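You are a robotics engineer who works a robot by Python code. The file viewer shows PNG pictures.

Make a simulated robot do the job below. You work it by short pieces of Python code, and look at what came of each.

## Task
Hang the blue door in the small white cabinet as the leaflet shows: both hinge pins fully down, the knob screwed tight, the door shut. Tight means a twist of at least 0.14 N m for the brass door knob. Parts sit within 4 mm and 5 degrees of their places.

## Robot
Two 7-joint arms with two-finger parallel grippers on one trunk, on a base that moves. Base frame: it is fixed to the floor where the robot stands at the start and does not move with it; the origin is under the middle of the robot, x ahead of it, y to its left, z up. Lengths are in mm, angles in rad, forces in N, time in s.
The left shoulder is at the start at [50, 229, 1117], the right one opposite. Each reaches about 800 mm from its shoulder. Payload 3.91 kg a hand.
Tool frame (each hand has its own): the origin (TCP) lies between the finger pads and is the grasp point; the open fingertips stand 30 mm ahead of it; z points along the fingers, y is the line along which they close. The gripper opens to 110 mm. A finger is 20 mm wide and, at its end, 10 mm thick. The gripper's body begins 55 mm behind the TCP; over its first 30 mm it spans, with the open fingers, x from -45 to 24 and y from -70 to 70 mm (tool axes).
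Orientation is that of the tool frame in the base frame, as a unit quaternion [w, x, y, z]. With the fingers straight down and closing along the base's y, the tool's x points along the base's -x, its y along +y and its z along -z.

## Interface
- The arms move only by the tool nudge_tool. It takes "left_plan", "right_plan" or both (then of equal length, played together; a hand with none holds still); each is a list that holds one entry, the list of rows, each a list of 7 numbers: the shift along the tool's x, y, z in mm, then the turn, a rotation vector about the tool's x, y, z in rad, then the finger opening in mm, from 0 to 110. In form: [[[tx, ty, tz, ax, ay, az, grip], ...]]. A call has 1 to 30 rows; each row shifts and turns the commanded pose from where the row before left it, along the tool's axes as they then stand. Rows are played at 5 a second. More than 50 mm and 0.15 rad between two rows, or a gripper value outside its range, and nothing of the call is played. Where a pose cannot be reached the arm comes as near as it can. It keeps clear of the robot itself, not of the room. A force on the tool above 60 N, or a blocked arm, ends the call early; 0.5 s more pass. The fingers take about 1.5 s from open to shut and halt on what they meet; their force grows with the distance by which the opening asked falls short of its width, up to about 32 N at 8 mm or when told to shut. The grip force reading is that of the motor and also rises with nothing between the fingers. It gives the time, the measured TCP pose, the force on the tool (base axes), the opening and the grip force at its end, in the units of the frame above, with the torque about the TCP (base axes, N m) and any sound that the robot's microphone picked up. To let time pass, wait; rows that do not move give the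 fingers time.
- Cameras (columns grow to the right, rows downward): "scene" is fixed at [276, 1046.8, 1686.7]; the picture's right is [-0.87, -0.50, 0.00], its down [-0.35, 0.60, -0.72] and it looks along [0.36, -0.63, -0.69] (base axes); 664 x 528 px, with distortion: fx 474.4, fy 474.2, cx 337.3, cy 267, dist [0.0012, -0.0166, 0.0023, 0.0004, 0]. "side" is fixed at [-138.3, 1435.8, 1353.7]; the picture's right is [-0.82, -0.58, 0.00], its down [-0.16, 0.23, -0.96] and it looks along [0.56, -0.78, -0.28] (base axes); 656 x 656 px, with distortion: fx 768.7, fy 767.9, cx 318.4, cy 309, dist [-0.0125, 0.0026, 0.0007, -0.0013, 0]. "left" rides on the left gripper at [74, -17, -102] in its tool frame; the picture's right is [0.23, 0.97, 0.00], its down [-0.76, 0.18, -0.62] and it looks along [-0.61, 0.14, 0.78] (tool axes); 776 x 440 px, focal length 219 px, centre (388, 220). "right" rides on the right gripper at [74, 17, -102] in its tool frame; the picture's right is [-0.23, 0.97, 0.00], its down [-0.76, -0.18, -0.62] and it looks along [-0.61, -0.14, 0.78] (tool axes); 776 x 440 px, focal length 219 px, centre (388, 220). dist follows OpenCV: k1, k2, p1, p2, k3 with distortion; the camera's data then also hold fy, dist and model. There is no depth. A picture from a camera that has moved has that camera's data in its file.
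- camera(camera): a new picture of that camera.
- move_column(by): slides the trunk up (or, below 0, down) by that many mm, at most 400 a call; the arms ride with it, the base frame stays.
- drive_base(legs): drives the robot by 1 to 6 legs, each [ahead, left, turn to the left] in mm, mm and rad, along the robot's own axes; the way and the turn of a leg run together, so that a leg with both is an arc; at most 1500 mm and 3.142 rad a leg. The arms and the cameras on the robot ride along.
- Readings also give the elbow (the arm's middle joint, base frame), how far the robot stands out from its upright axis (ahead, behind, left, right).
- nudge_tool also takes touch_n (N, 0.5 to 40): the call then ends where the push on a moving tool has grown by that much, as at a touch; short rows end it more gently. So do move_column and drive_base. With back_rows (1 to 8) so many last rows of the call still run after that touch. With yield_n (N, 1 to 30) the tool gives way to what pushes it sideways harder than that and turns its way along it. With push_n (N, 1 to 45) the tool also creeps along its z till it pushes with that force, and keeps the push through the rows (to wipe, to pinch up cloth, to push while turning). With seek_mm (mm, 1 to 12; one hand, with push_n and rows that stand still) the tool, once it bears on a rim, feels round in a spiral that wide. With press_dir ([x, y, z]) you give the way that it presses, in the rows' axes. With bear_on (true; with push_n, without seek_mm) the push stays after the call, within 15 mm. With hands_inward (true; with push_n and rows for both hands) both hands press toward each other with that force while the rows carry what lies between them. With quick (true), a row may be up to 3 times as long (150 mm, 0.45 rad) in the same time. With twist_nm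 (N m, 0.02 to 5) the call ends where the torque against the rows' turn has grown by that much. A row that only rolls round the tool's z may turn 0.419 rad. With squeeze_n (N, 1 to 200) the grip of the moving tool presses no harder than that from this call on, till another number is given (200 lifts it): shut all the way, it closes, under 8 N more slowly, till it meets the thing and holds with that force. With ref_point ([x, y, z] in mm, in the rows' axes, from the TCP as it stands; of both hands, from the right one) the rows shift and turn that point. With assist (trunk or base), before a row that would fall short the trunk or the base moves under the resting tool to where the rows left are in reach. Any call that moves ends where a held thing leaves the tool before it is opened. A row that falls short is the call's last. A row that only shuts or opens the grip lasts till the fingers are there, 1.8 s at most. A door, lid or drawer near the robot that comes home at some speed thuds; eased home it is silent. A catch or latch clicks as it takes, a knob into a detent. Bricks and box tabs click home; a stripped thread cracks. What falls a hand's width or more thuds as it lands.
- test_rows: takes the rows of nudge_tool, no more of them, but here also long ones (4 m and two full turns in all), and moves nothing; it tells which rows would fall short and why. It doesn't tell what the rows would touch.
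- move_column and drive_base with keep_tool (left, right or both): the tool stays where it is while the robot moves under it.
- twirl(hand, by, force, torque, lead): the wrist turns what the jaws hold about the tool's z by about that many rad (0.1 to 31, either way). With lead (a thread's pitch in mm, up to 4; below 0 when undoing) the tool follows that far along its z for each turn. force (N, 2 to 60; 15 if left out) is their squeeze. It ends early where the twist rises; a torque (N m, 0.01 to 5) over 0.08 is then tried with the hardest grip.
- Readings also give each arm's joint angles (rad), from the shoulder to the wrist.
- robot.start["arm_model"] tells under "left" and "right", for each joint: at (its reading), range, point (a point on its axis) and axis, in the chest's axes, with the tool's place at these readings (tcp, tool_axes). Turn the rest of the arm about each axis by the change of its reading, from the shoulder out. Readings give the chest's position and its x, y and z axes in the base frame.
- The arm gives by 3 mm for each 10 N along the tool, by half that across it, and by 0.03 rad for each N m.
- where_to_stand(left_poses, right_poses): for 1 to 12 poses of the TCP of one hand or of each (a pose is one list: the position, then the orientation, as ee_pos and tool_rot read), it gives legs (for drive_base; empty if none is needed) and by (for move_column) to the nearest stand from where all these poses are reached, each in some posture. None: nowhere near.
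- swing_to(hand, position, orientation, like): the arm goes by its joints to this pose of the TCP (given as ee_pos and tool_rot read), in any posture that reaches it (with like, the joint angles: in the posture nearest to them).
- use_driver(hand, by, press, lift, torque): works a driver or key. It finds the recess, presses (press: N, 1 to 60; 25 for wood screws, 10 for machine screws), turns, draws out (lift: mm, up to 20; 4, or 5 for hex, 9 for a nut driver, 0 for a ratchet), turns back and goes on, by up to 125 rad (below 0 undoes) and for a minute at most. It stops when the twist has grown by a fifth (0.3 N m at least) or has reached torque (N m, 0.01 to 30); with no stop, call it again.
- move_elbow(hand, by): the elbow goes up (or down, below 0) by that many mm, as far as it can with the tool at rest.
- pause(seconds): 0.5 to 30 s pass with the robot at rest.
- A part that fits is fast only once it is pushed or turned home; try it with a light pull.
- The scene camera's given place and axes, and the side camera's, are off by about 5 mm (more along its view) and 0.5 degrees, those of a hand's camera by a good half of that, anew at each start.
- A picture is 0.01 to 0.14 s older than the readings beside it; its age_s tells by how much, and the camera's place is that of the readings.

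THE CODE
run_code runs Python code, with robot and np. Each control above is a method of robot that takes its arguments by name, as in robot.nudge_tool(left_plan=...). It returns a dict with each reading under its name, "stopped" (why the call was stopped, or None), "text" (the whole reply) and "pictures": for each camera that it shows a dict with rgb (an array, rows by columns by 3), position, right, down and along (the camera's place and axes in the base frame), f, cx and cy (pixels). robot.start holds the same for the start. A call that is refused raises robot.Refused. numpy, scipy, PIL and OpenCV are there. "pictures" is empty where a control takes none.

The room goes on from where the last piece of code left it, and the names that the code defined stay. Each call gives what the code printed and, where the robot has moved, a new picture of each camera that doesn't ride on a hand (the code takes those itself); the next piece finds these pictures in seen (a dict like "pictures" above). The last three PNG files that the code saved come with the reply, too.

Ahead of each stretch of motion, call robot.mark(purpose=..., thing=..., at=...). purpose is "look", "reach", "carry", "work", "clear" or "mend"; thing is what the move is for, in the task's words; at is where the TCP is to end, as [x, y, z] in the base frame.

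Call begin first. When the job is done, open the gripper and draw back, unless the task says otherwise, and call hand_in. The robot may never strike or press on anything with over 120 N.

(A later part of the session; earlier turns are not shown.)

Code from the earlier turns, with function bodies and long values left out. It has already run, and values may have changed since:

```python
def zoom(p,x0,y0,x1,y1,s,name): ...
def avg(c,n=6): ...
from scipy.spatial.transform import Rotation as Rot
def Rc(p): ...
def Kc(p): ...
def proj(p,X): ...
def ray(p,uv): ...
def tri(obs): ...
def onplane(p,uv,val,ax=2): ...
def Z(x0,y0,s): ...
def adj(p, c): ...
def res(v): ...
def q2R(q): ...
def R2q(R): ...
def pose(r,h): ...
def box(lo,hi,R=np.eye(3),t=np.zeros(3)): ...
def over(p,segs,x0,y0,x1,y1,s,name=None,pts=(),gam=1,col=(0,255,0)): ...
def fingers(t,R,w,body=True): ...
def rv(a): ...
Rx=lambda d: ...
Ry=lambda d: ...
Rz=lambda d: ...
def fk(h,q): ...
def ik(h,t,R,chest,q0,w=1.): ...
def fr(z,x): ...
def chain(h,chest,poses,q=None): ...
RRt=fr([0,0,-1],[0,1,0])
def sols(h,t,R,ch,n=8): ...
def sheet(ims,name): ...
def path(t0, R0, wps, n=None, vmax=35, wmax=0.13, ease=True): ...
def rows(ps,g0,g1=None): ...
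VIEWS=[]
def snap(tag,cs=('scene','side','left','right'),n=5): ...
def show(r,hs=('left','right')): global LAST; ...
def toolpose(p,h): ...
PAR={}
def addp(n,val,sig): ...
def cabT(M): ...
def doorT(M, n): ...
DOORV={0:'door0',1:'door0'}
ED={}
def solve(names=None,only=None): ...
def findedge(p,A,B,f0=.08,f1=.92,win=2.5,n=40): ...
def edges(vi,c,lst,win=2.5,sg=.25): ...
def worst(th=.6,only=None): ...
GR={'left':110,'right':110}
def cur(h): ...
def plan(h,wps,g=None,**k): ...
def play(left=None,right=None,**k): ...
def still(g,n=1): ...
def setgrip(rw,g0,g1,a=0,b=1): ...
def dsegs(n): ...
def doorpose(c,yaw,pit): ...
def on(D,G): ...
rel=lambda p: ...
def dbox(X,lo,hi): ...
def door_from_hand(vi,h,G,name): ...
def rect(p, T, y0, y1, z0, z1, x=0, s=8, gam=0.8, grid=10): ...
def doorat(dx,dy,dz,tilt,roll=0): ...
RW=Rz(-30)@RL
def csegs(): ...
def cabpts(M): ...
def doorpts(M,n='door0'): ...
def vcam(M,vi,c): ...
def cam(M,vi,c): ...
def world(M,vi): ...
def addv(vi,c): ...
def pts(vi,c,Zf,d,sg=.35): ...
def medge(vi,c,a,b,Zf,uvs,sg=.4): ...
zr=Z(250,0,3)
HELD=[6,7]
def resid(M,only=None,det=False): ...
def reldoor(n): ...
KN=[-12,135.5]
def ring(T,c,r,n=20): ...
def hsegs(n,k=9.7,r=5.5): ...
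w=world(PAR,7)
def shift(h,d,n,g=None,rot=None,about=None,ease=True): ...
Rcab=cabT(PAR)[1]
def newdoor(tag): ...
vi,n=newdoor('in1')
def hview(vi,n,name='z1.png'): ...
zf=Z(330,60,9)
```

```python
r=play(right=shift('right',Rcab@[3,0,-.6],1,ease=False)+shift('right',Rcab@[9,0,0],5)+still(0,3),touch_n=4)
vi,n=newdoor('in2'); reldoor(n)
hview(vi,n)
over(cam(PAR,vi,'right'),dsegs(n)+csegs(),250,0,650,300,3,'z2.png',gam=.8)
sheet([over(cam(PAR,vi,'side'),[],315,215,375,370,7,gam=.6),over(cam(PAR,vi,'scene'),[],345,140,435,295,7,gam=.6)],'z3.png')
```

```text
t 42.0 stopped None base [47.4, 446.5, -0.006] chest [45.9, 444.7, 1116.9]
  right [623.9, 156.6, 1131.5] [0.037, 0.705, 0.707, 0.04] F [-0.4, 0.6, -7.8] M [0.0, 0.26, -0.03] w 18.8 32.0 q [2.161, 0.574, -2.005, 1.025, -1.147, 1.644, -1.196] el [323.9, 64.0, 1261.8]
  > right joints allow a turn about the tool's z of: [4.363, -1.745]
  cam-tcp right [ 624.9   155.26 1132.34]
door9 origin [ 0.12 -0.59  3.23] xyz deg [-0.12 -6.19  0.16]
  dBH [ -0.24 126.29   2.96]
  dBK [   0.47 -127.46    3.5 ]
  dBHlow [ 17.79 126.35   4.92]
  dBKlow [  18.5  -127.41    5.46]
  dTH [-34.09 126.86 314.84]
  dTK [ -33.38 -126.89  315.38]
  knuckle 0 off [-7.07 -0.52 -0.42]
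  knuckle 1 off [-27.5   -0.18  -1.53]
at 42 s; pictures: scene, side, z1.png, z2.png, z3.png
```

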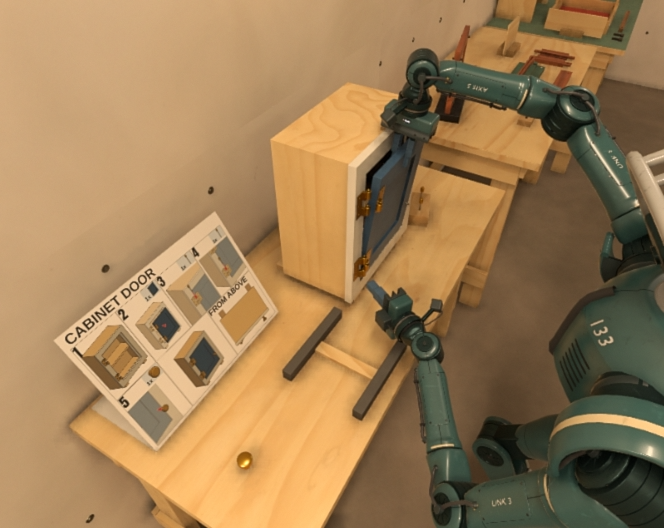

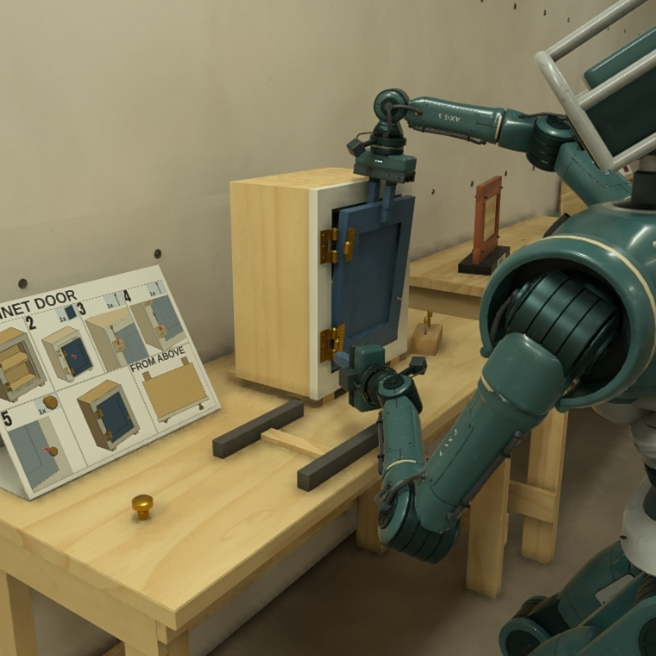

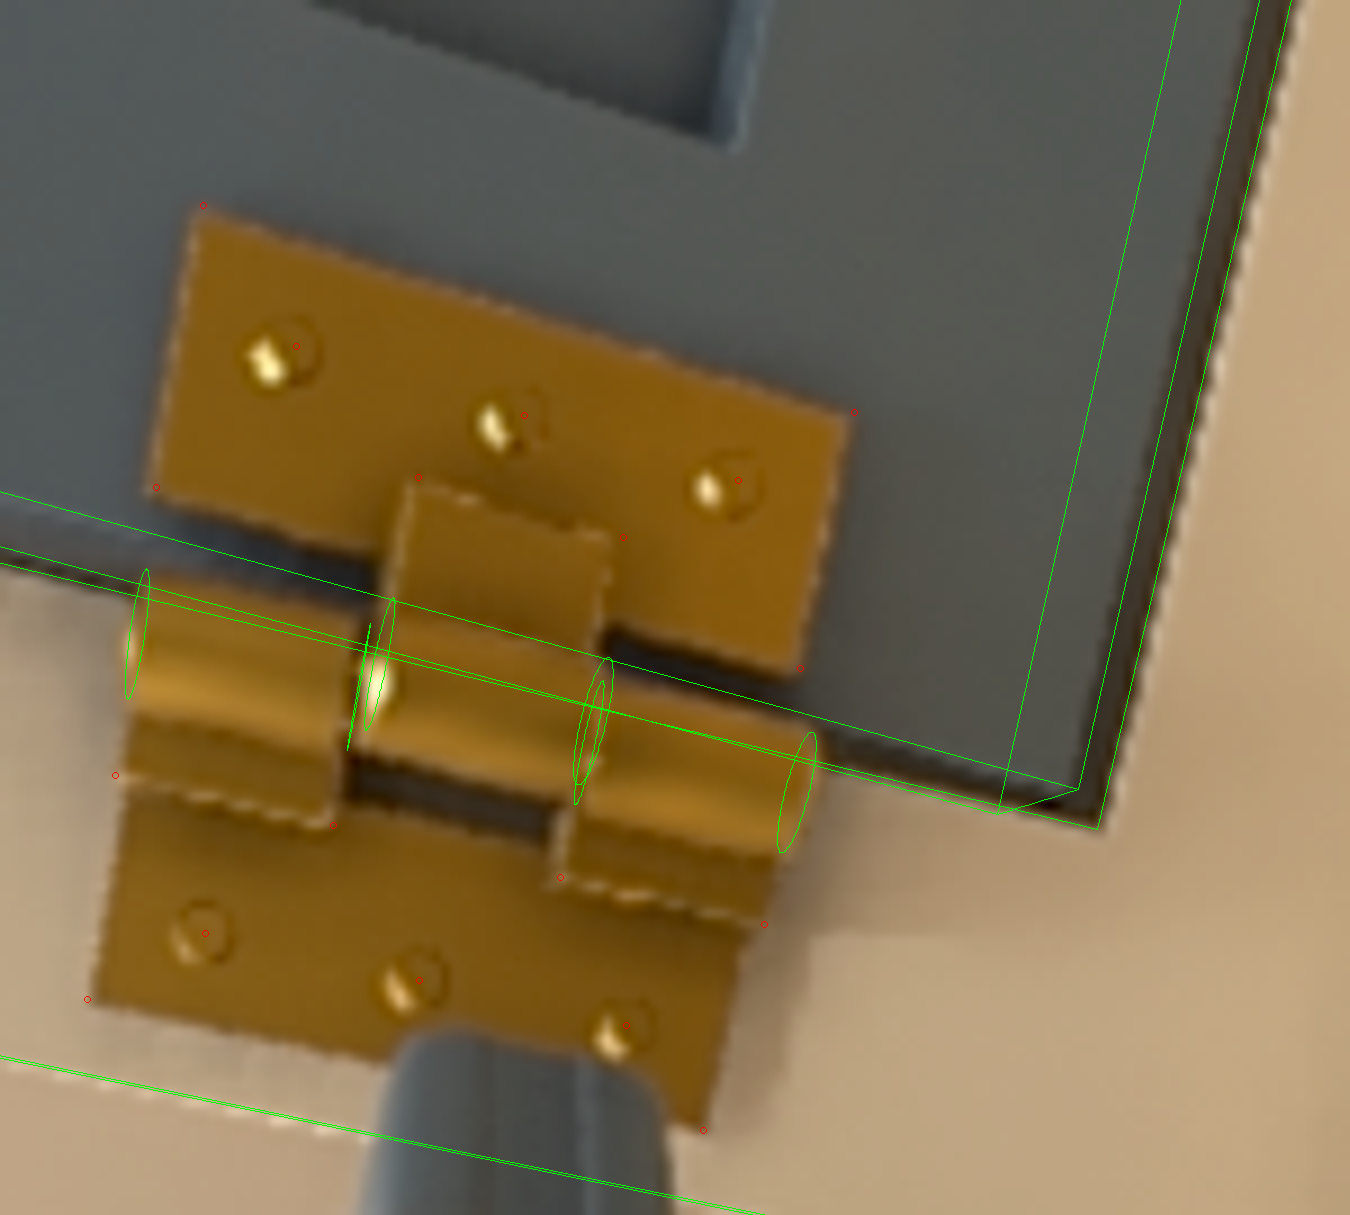

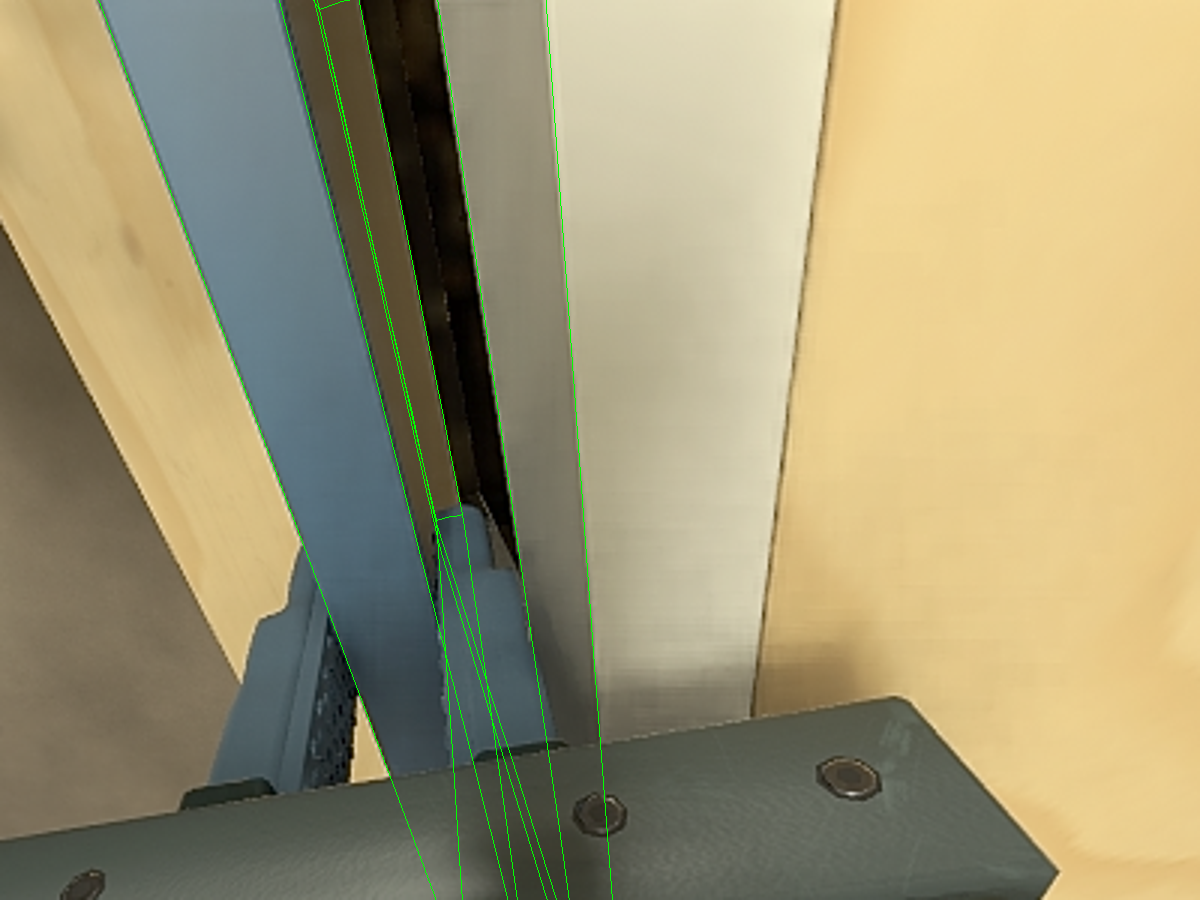

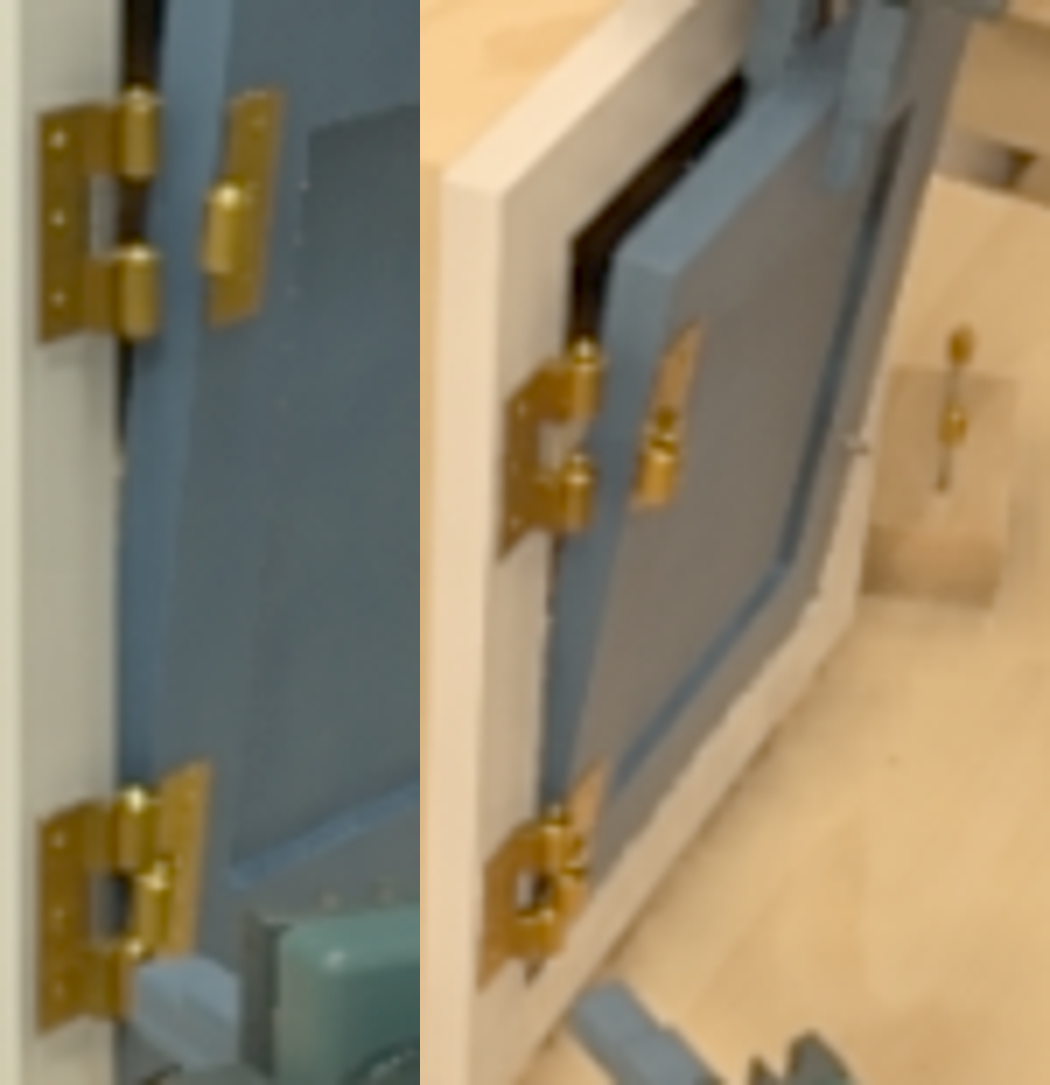

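```python
tL,RLn=toolpose(vcam(PAR,8,'left'),'left'); print(tL)
tL=(tL+np.array([575,347,880]))/2
robot.mark(purpose='reach',thing='blue door (steady its face)',at=[599,262,971])
rwl=rows(path(tL,RW,[((578,288,950),RW),((599,262,971),RW)],n=9),0)
kn=cabpts(PAR)['fa02']
rwr=shift('right',[0,0,-1.6],9,rot=Rcab@Rx(.55)@Rcab.T,about=kn)
print(np.sum(rwr,0))
r=play(left=rwl+still(0,3),right=rwr+still(0,3))
vi,n=newdoor('steady'); PAR[f'v{vi}left']*=0
over(cam(PAR,vi,'left'),[],100,60,700,330,2.6,gam=.7).rotate(-90,expand=True).save('z1.png')
sheet([over(cam(PAR,vi,'side'),[],315,215,375,380,7,gam=.6),over(cam(PAR,vi,'scene'),[],345,140,435,295,7,gam=.6)],'z3.png')
```

```text
[573.22 346.01 878.28]
[-2.48 -0.33  2.89 -0.    0.01  0.    0.  ]
t 44.5 stopped None base [47.4, 446.5, -0.006] chest [45.7, 444.6, 1116.9]
  left [598.6, 262.7, 971.4] [-0.351, 0.354, -0.613, 0.613] F [-0.3, 0.4, 0.8] M [0.0, -0.01, -0.01] w 0.2 25.6 q [0.71, -0.133, -1.026, 1.436, 2.566, 0.679, -0.532] el [302.9, 615.0, 892.9]
  right [624.1, 152.9, 1130.2] [0.033, 0.706, 0.706, 0.045] F [-0.9, -0.7, -4.6] M [0.12, 0.38, 0.0] w 18.8 32.1 q [2.155, 0.583, -2.002, 1.025, -1.145, 1.641, -1.203] el [322.9, 61.0, 1258.1]
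  > left joints allow a turn about the tool's z of: [3.316, -0.698]
  > right joints allow a turn about the tool's z of: [4.363, -1.745]
  cam-tcp left [597.14 261.79 971.5 ]
  cam-tcp right [ 625.54  152.95 1130.56]
at 45 s; pictures: scene, side, z1.png, z3.png
```

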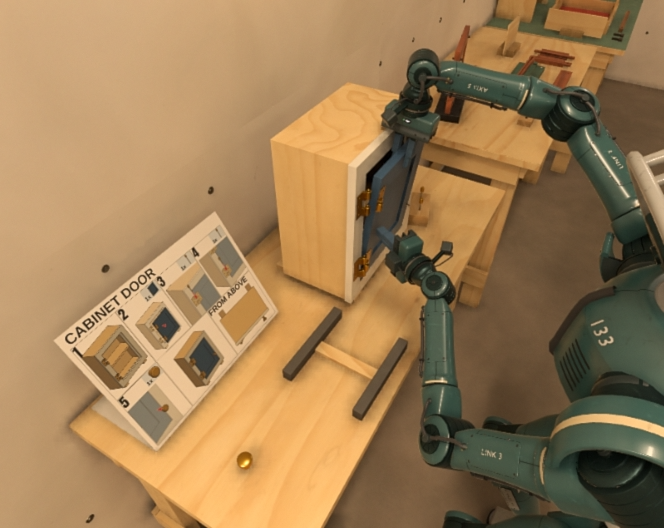

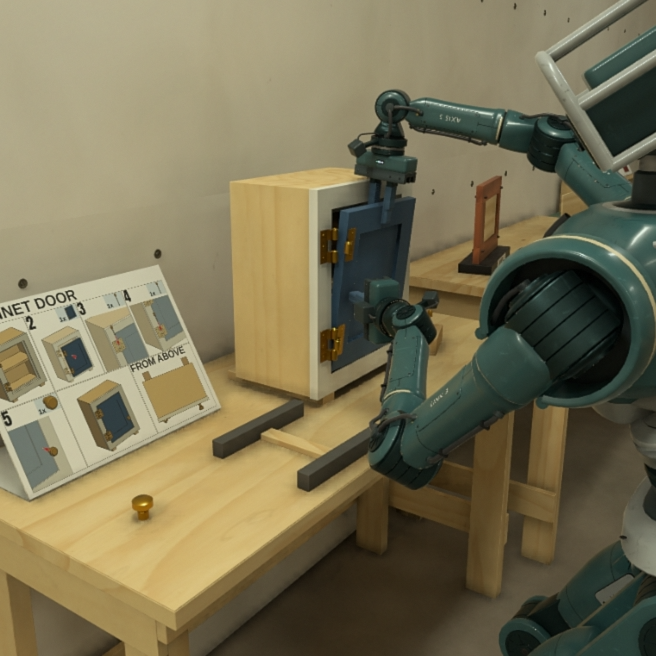

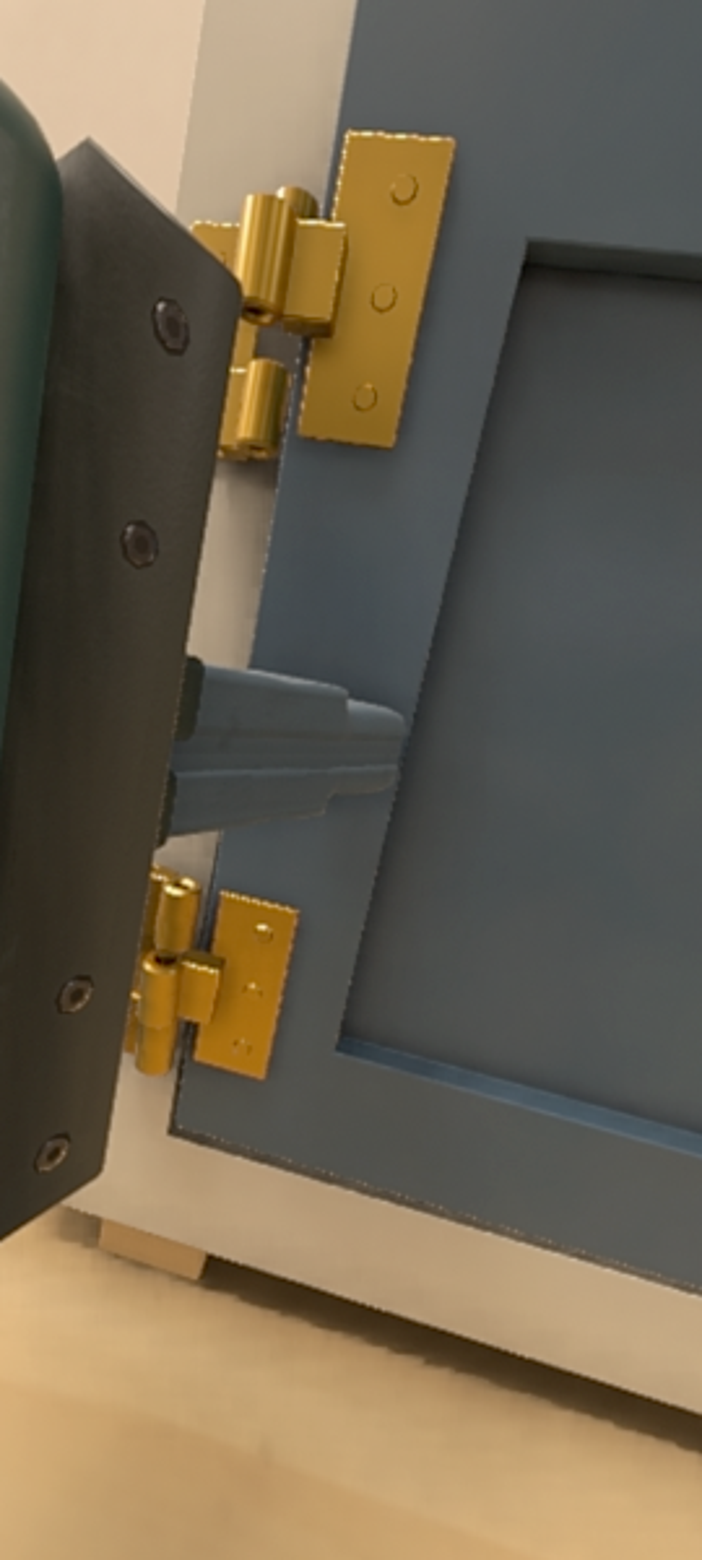

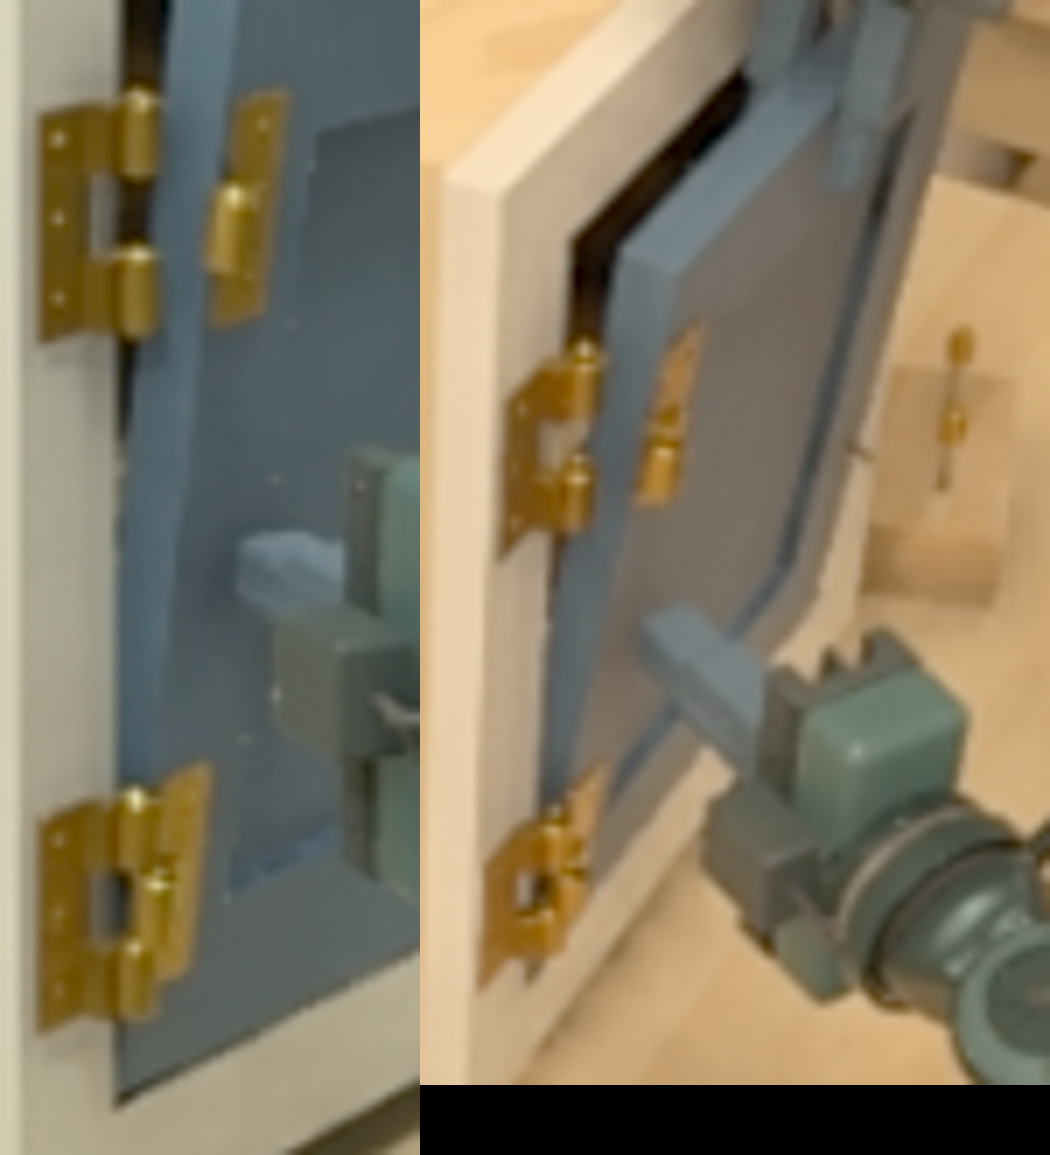

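```python
def fitdoor(vi,n,lefte,sidee='',scenee='',win=3):
    for w_ in (win,1.6):
        if lefte: edges(vi,'left',lefte,win=w_,sg=.4)
        if sidee: edges(vi,'side',sidee,win=min(w_,2),sg=.3)
        if scenee: edges(vi,'scene',scenee,win=min(w_,2),sg=.3)
        solve([n]+([f'v{vi}left'] if lefte else []),only=[vi])
    worst(.7,[vi]); reldoor(n)
leafe='do1+ di1+,do1- di1-,di1+ di1-,do0+ di0+,do0- di0-,di0+ di0-'
fitdoor(10,'door10',leafe+',cBL cBR .05 .4,cBL cTL .8 .9,dBH dTH .55 .68,pBH pTH .4 .95,pTH pTK .03 .25,pBH pBK .03 .5','dTHlow dTKlow .02 .3,dTK dBK .03 .5,dTH dBH .03 .65','dTK dBK .3 .85,dTHlow dTKlow .02 .35')
t,R=toolpose(vcam(PAR,10,'left'),'left'); td,Rd=doorT(PAR,'door10'); print('finger corner in door frame',Rd.T@(t+R@[-10,0,30]-td))
w=world(PAR,10)
over(cam(PAR,10,'left'),hsegs('door10')+dsegs('door10')+csegs(),100,60,620,260,3,'z1.png',gam=.7,pts=[w[k] for k in w if k[:2] in('di','do','dt','ds','ft','fs','fl')])
```

```text
no edge 10 left ['pTH', 'pTK', '.03', '.25']
door10 [648.03 156.4  823.53   0.55  -6.04   0.32] +- [0.45 0.74 0.42 0.16 0.11 0.12]
v10left [ 0.48 -0.85  0.17 -0.03 -0.09  0.  ] +- [0.57 0.52 0.36 0.13 0.09 0.13]
rms 0.7440657846850357
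no edge 10 left ['do1+', 'di1+']
door10 [648.05 156.41 823.64   0.51  -6.07   0.29] +- [0.48 0.74 0.42 0.16 0.12 0.12]
v10left [ 0.29 -0.91  0.4  -0.1  -0.04  0.01] +- [0.61 0.54 0.35 0.13 0.1  0.13]
rms 0.8126374046933187
(10, 'left', 'do0+', 'di0+') [-0.74 -0.74]
(10, 'left', 'pBH', 'pBK') [-0.97  0.63]
door10 origin [-0.2   0.01  2.35] xyz deg [ 0.5  -6.07  0.12]
  dBH [ -0.48 126.88   3.45]
  dBK [   0.07 -126.87    1.25]
  dBHlow [ 17.56 126.9    5.37]
  dBKlow [  18.11 -126.84    3.17]
  dTH [-33.66 124.11 315.38]
  dTK [ -33.11 -129.64  313.19]
  knuckle 0 off [-7.17 -0.58  0.2 ]
  knuckle 1 off [-27.2   -2.25  -0.87]
finger corner in door frame [ -3.27  99.76 148.  ]
at 45 s; pictures: z1.png
```

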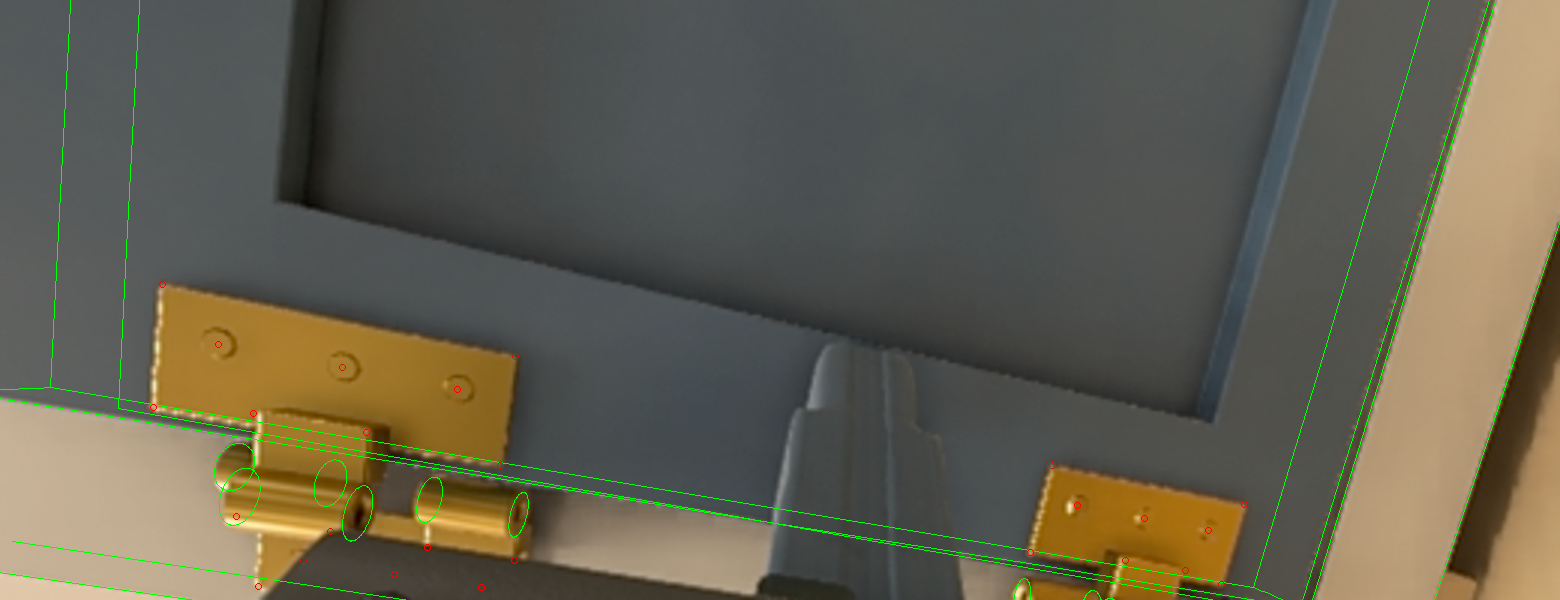

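```python
robot.mark(purpose='clear',thing='blue door',at=[615,153,1187])
r=play(left=shift('left',[2.8,0,0],1,ease=False)+still(0,3),right=shift('right',[-1.2,0,-.5],1,ease=False)+still(23,3))
if r['stopped'] is None and np.linalg.norm(r['right_ft_force'])<4:
    r=play(right=shift('right',-cur('right')[1][:,2]*56,7))
v=snap('released'); vi=len(VIEWS)-1; print(vi)
def look(vi):
    over(cam(PAR,vi,'left'),[],100,60,700,330,2.2,gam=.7).rotate(-90,expand=True).save('z1.png')
    sheet([over(cam(PAR,vi,'side'),[],315,215,375,380,6,gam=.6),over(cam(PAR,vi,'scene'),[],345,130,435,295,6,gam=.6)],'z3.png')
look(vi)
```

```text
t 45.4 stopped None base [47.4, 446.5, -0.006] chest [44.4, 445.0, 1116.1]
  left [600.6, 261.6, 973.3] [-0.352, 0.352, -0.612, 0.614] F [-1.5, 0.1, 1.8] M [-0.01, -0.04, -0.06] w 0.2 25.8 q [0.717, -0.136, -1.025, 1.424, 2.566, 0.67, -0.529] el [301.2, 615.1, 895.6]
  right [622.2, 153.9, 1132.1] [0.036, 0.705, 0.707, 0.045] F [-0.7, -0.1, 1.8] M [-0.02, -0.04, -0.01] w 22.7 0.0 q [2.159, 0.59, -2.002, 1.037, -1.148, 1.635, -1.196] el [322.5, 58.6, 1257.2]
  > left joints allow a turn about the tool's z of: [3.316, -0.698]
  > right joints allow a turn about the tool's z of: [4.363, -1.745]
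  cam-tcp left [600.41 262.55 973.24]
  cam-tcp right [ 624.34  153.58 1129.73]
t 47.9 stopped None base [47.4, 446.5, -0.006] chest [44.8, 445.0, 1116.0]
  right [616.1, 154.4, 1183.7] [0.035, 0.705, 0.707, 0.044] F [-0.5, -0.1, -0.3] M [0.0, -0.04, 0.01] w 22.7 0.1 q [2.213, 0.531, -1.969, 0.906, -1.134, 1.758, -1.248] el [323.5, 74.3, 1271.4]
  > right joints allow a turn about the tool's z of: [4.363, -1.745]
  cam-tcp right [ 617.13  152.59 1184.61]
11
at 48 s; pictures: scene, side, z1.png, z3.png
```

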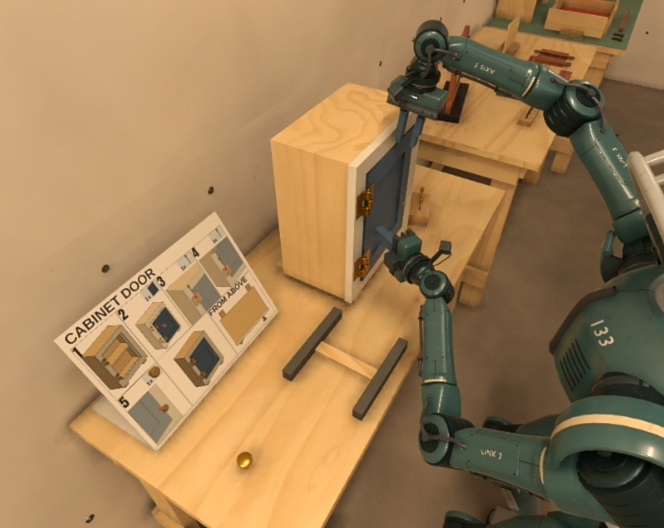

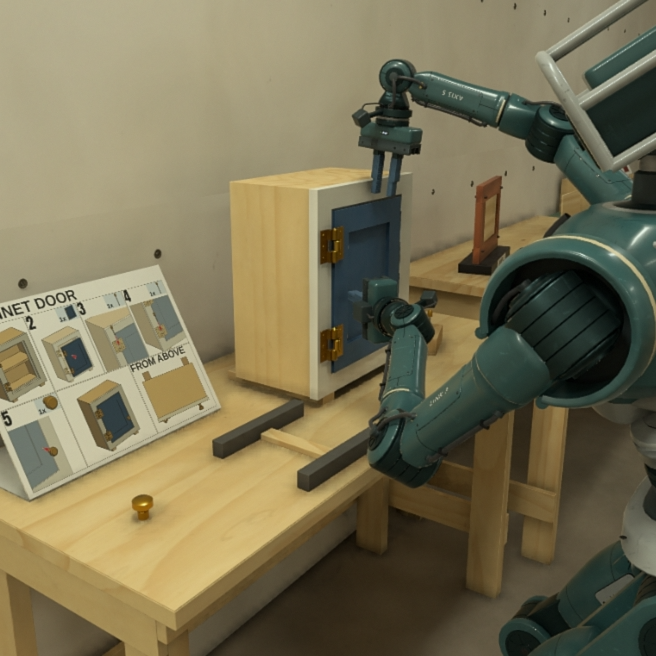

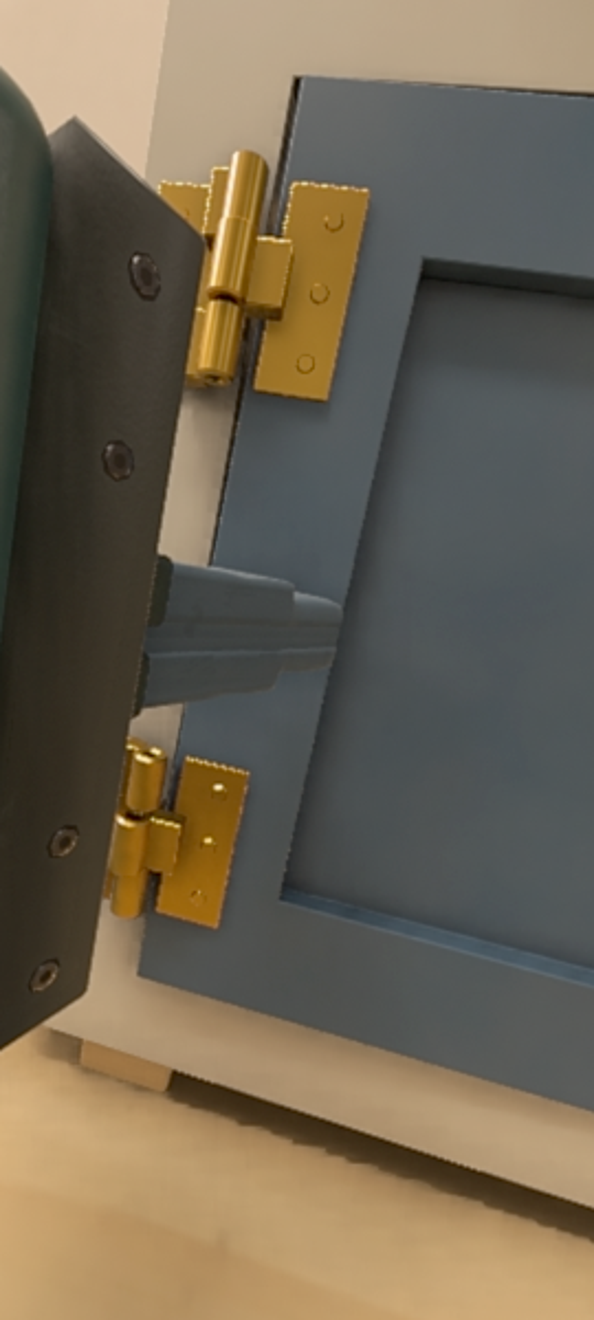

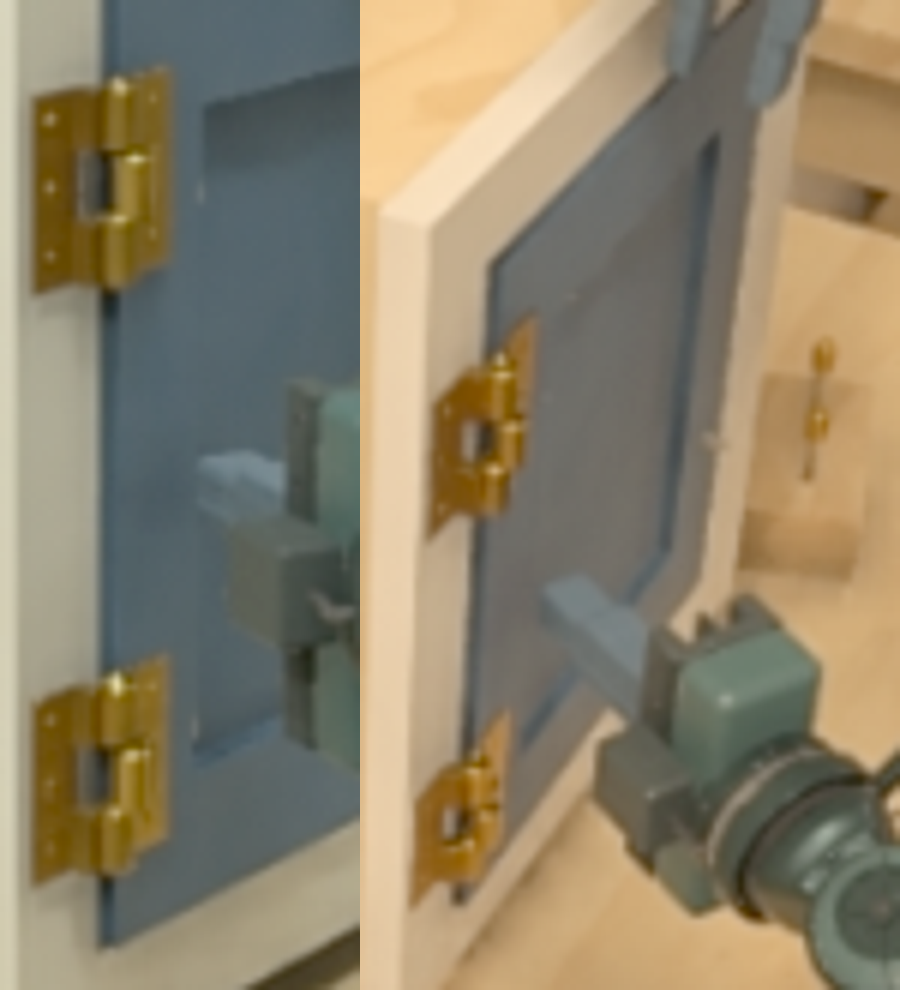

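```python
def freedoor(vi,o,e):
    n=f'door{vi}'; t,R=cabT(PAR); Rd=R@Rz(e[2])@Rx(e[0])@Ry(e[1])
    addp(n,np.r_[t+R@np.array(o,float),np.degrees(Rot.from_matrix(Rd).as_rotvec())],[5,3,2,.5,2,2]); DOORV[vi]=n; addv(vi,'left'); return n
n=freedoor(11,[-2.5,0,1],[.45,0,1.2])
LE=leafe+',cBL cBR .05 .4,cBL cTL .8 .9,pBH pTH .4 .95,pTH pTK .03 .25,pBH pBK .03 .5'
fitdoor(11,n,LE,win=4)
t,R=toolpose(vcam(PAR,11,'left'),'left'); td,Rd=cabT(PAR); fc=Rd.T@(t+R@[-10,0,30]-td); print('finger corner in cab frame',fc)
```

```text
door11 [642.92 157.58 822.66   0.46   0.46   1.24] +- [1.04 0.84 0.93 0.15 0.25 0.31]
v11left [ 0.67 -1.2   0.18  0.01  0.04  0.  ] +- [0.92 0.65 0.96 0.14 0.13 0.13]
rms 0.9472301702319693
door11 [642.9  157.56 822.68   0.44   0.48   1.25] +- [1.04 0.84 0.93 0.15 0.25 0.31]
v11left [ 0.69 -1.19  0.17  0.01  0.04  0.  ] +- [0.92 0.66 0.97 0.14 0.13 0.13]
rms 0.9614027251950338
(11, 'left', 'do0+', 'di0+') [-0.85 -0.82]
(11, 'left', 'pBH', 'pBK') [-1.09  0.53]
door11 origin [-5.34  1.17  1.39] xyz deg [0.45 0.47 1.06]
  dBH [ -7.69 128.03   2.38]
  dBK [  -3.   -125.68    0.4 ]
  dBHlow [ 10.44 128.36   2.23]
  dBKlow [  15.14 -125.34    0.25]
  dTH [ -5.07 125.63 316.06]
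  dTK [  -0.38 -128.08  314.09]
  knuckle 0 off [-7.47  0.44  0.83]
  knuckle 1 off [-5.89 -1.01  0.82]
finger corner in cab frame [-16.32  98.68 151.01]
at 48 s; pictures: none, as the robot has not moved
```

```python
robot.mark(purpose='work',thing='blue door (push it into the opening)',at=[619,262,972])
r=play(left=shift('left',[8,0,0],2,ease=False)+shift('left',[9.8,0,0],8,ease=False)+still(0,4),touch_n=8)
v=snap('pushed'); vi=len(VIEWS)-1; look(vi)
n=freedoor(vi,[-.7,1,1.4],[.45,0,-.3]); fitdoor(vi,n,LE,win=4)
t,R=toolpose(vcam(PAR,vi,'left'),'left'); td,Rd=cabT(PAR); fc=Rd.T@(t+R@[-10,0,30]-td); print('finger corner in cab frame',fc)
```

```text
t 50.9 stopped None base [47.4, 446.5, -0.006] chest [44.3, 445.0, 1116.0]
  left [617.6, 263.3, 972.6] [-0.351, 0.352, -0.613, 0.614] F [-4.3, 0.8, 0.4] M [0.02, 0.02, 0.0] w 0.2 24.6 q [0.747, -0.145, -1.009, 1.361, 2.574, 0.63, -0.517] el [307.4, 612.8, 898.4]
  > left joints allow a turn about the tool's z of: [3.491, -0.873]
  cam-tcp left [615.97 262.96 970.99]
door12 [647.28 157.99 821.95   0.44   0.09  -0.15] +- [0.95 0.84 0.94 0.15 0.24 0.28]
v12left [-0.19 -1.26  0.35  0.04  0.01  0.03] +- [0.91 0.65 0.93 0.14 0.13 0.13]
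rms 0.9942465908884506
door12 [647.2  158.06 821.91   0.46   0.08  -0.21] +- [0.95 0.84 0.94 0.15 0.24 0.28]
v12left [-0.21 -1.24  0.35  0.04  0.01  0.03] +- [0.91 0.65 0.93 0.14 0.13 0.13]
rms 0.9960614383924428
(12, 'left', 'do0+', 'di0+') [-0.8  -0.86]
(12, 'left', 'pBH', 'pBK') [-1.21  0.51]
door12 origin [-1.04  1.66  0.62] xyz deg [ 0.46  0.08 -0.4 ]
  dBH [ -0.16 128.53   1.64]
  dBK [  -1.92 -125.21   -0.4 ]
  dBHlow [ 17.97 128.41   1.61]
  dBKlow [  16.22 -125.33   -0.42]
  dTH [  0.23 126.02 315.33]
  dTK [  -1.52 -127.73  313.3 ]
  knuckle 0 off [-0.17  1.23  0.01]
  knuckle 1 off [ 0.07 -0.29  0.01]
finger corner in cab frame [ -0.43  98.91 150.09]
at 51 s; pictures: scene, side, z1.png, z3.png
```

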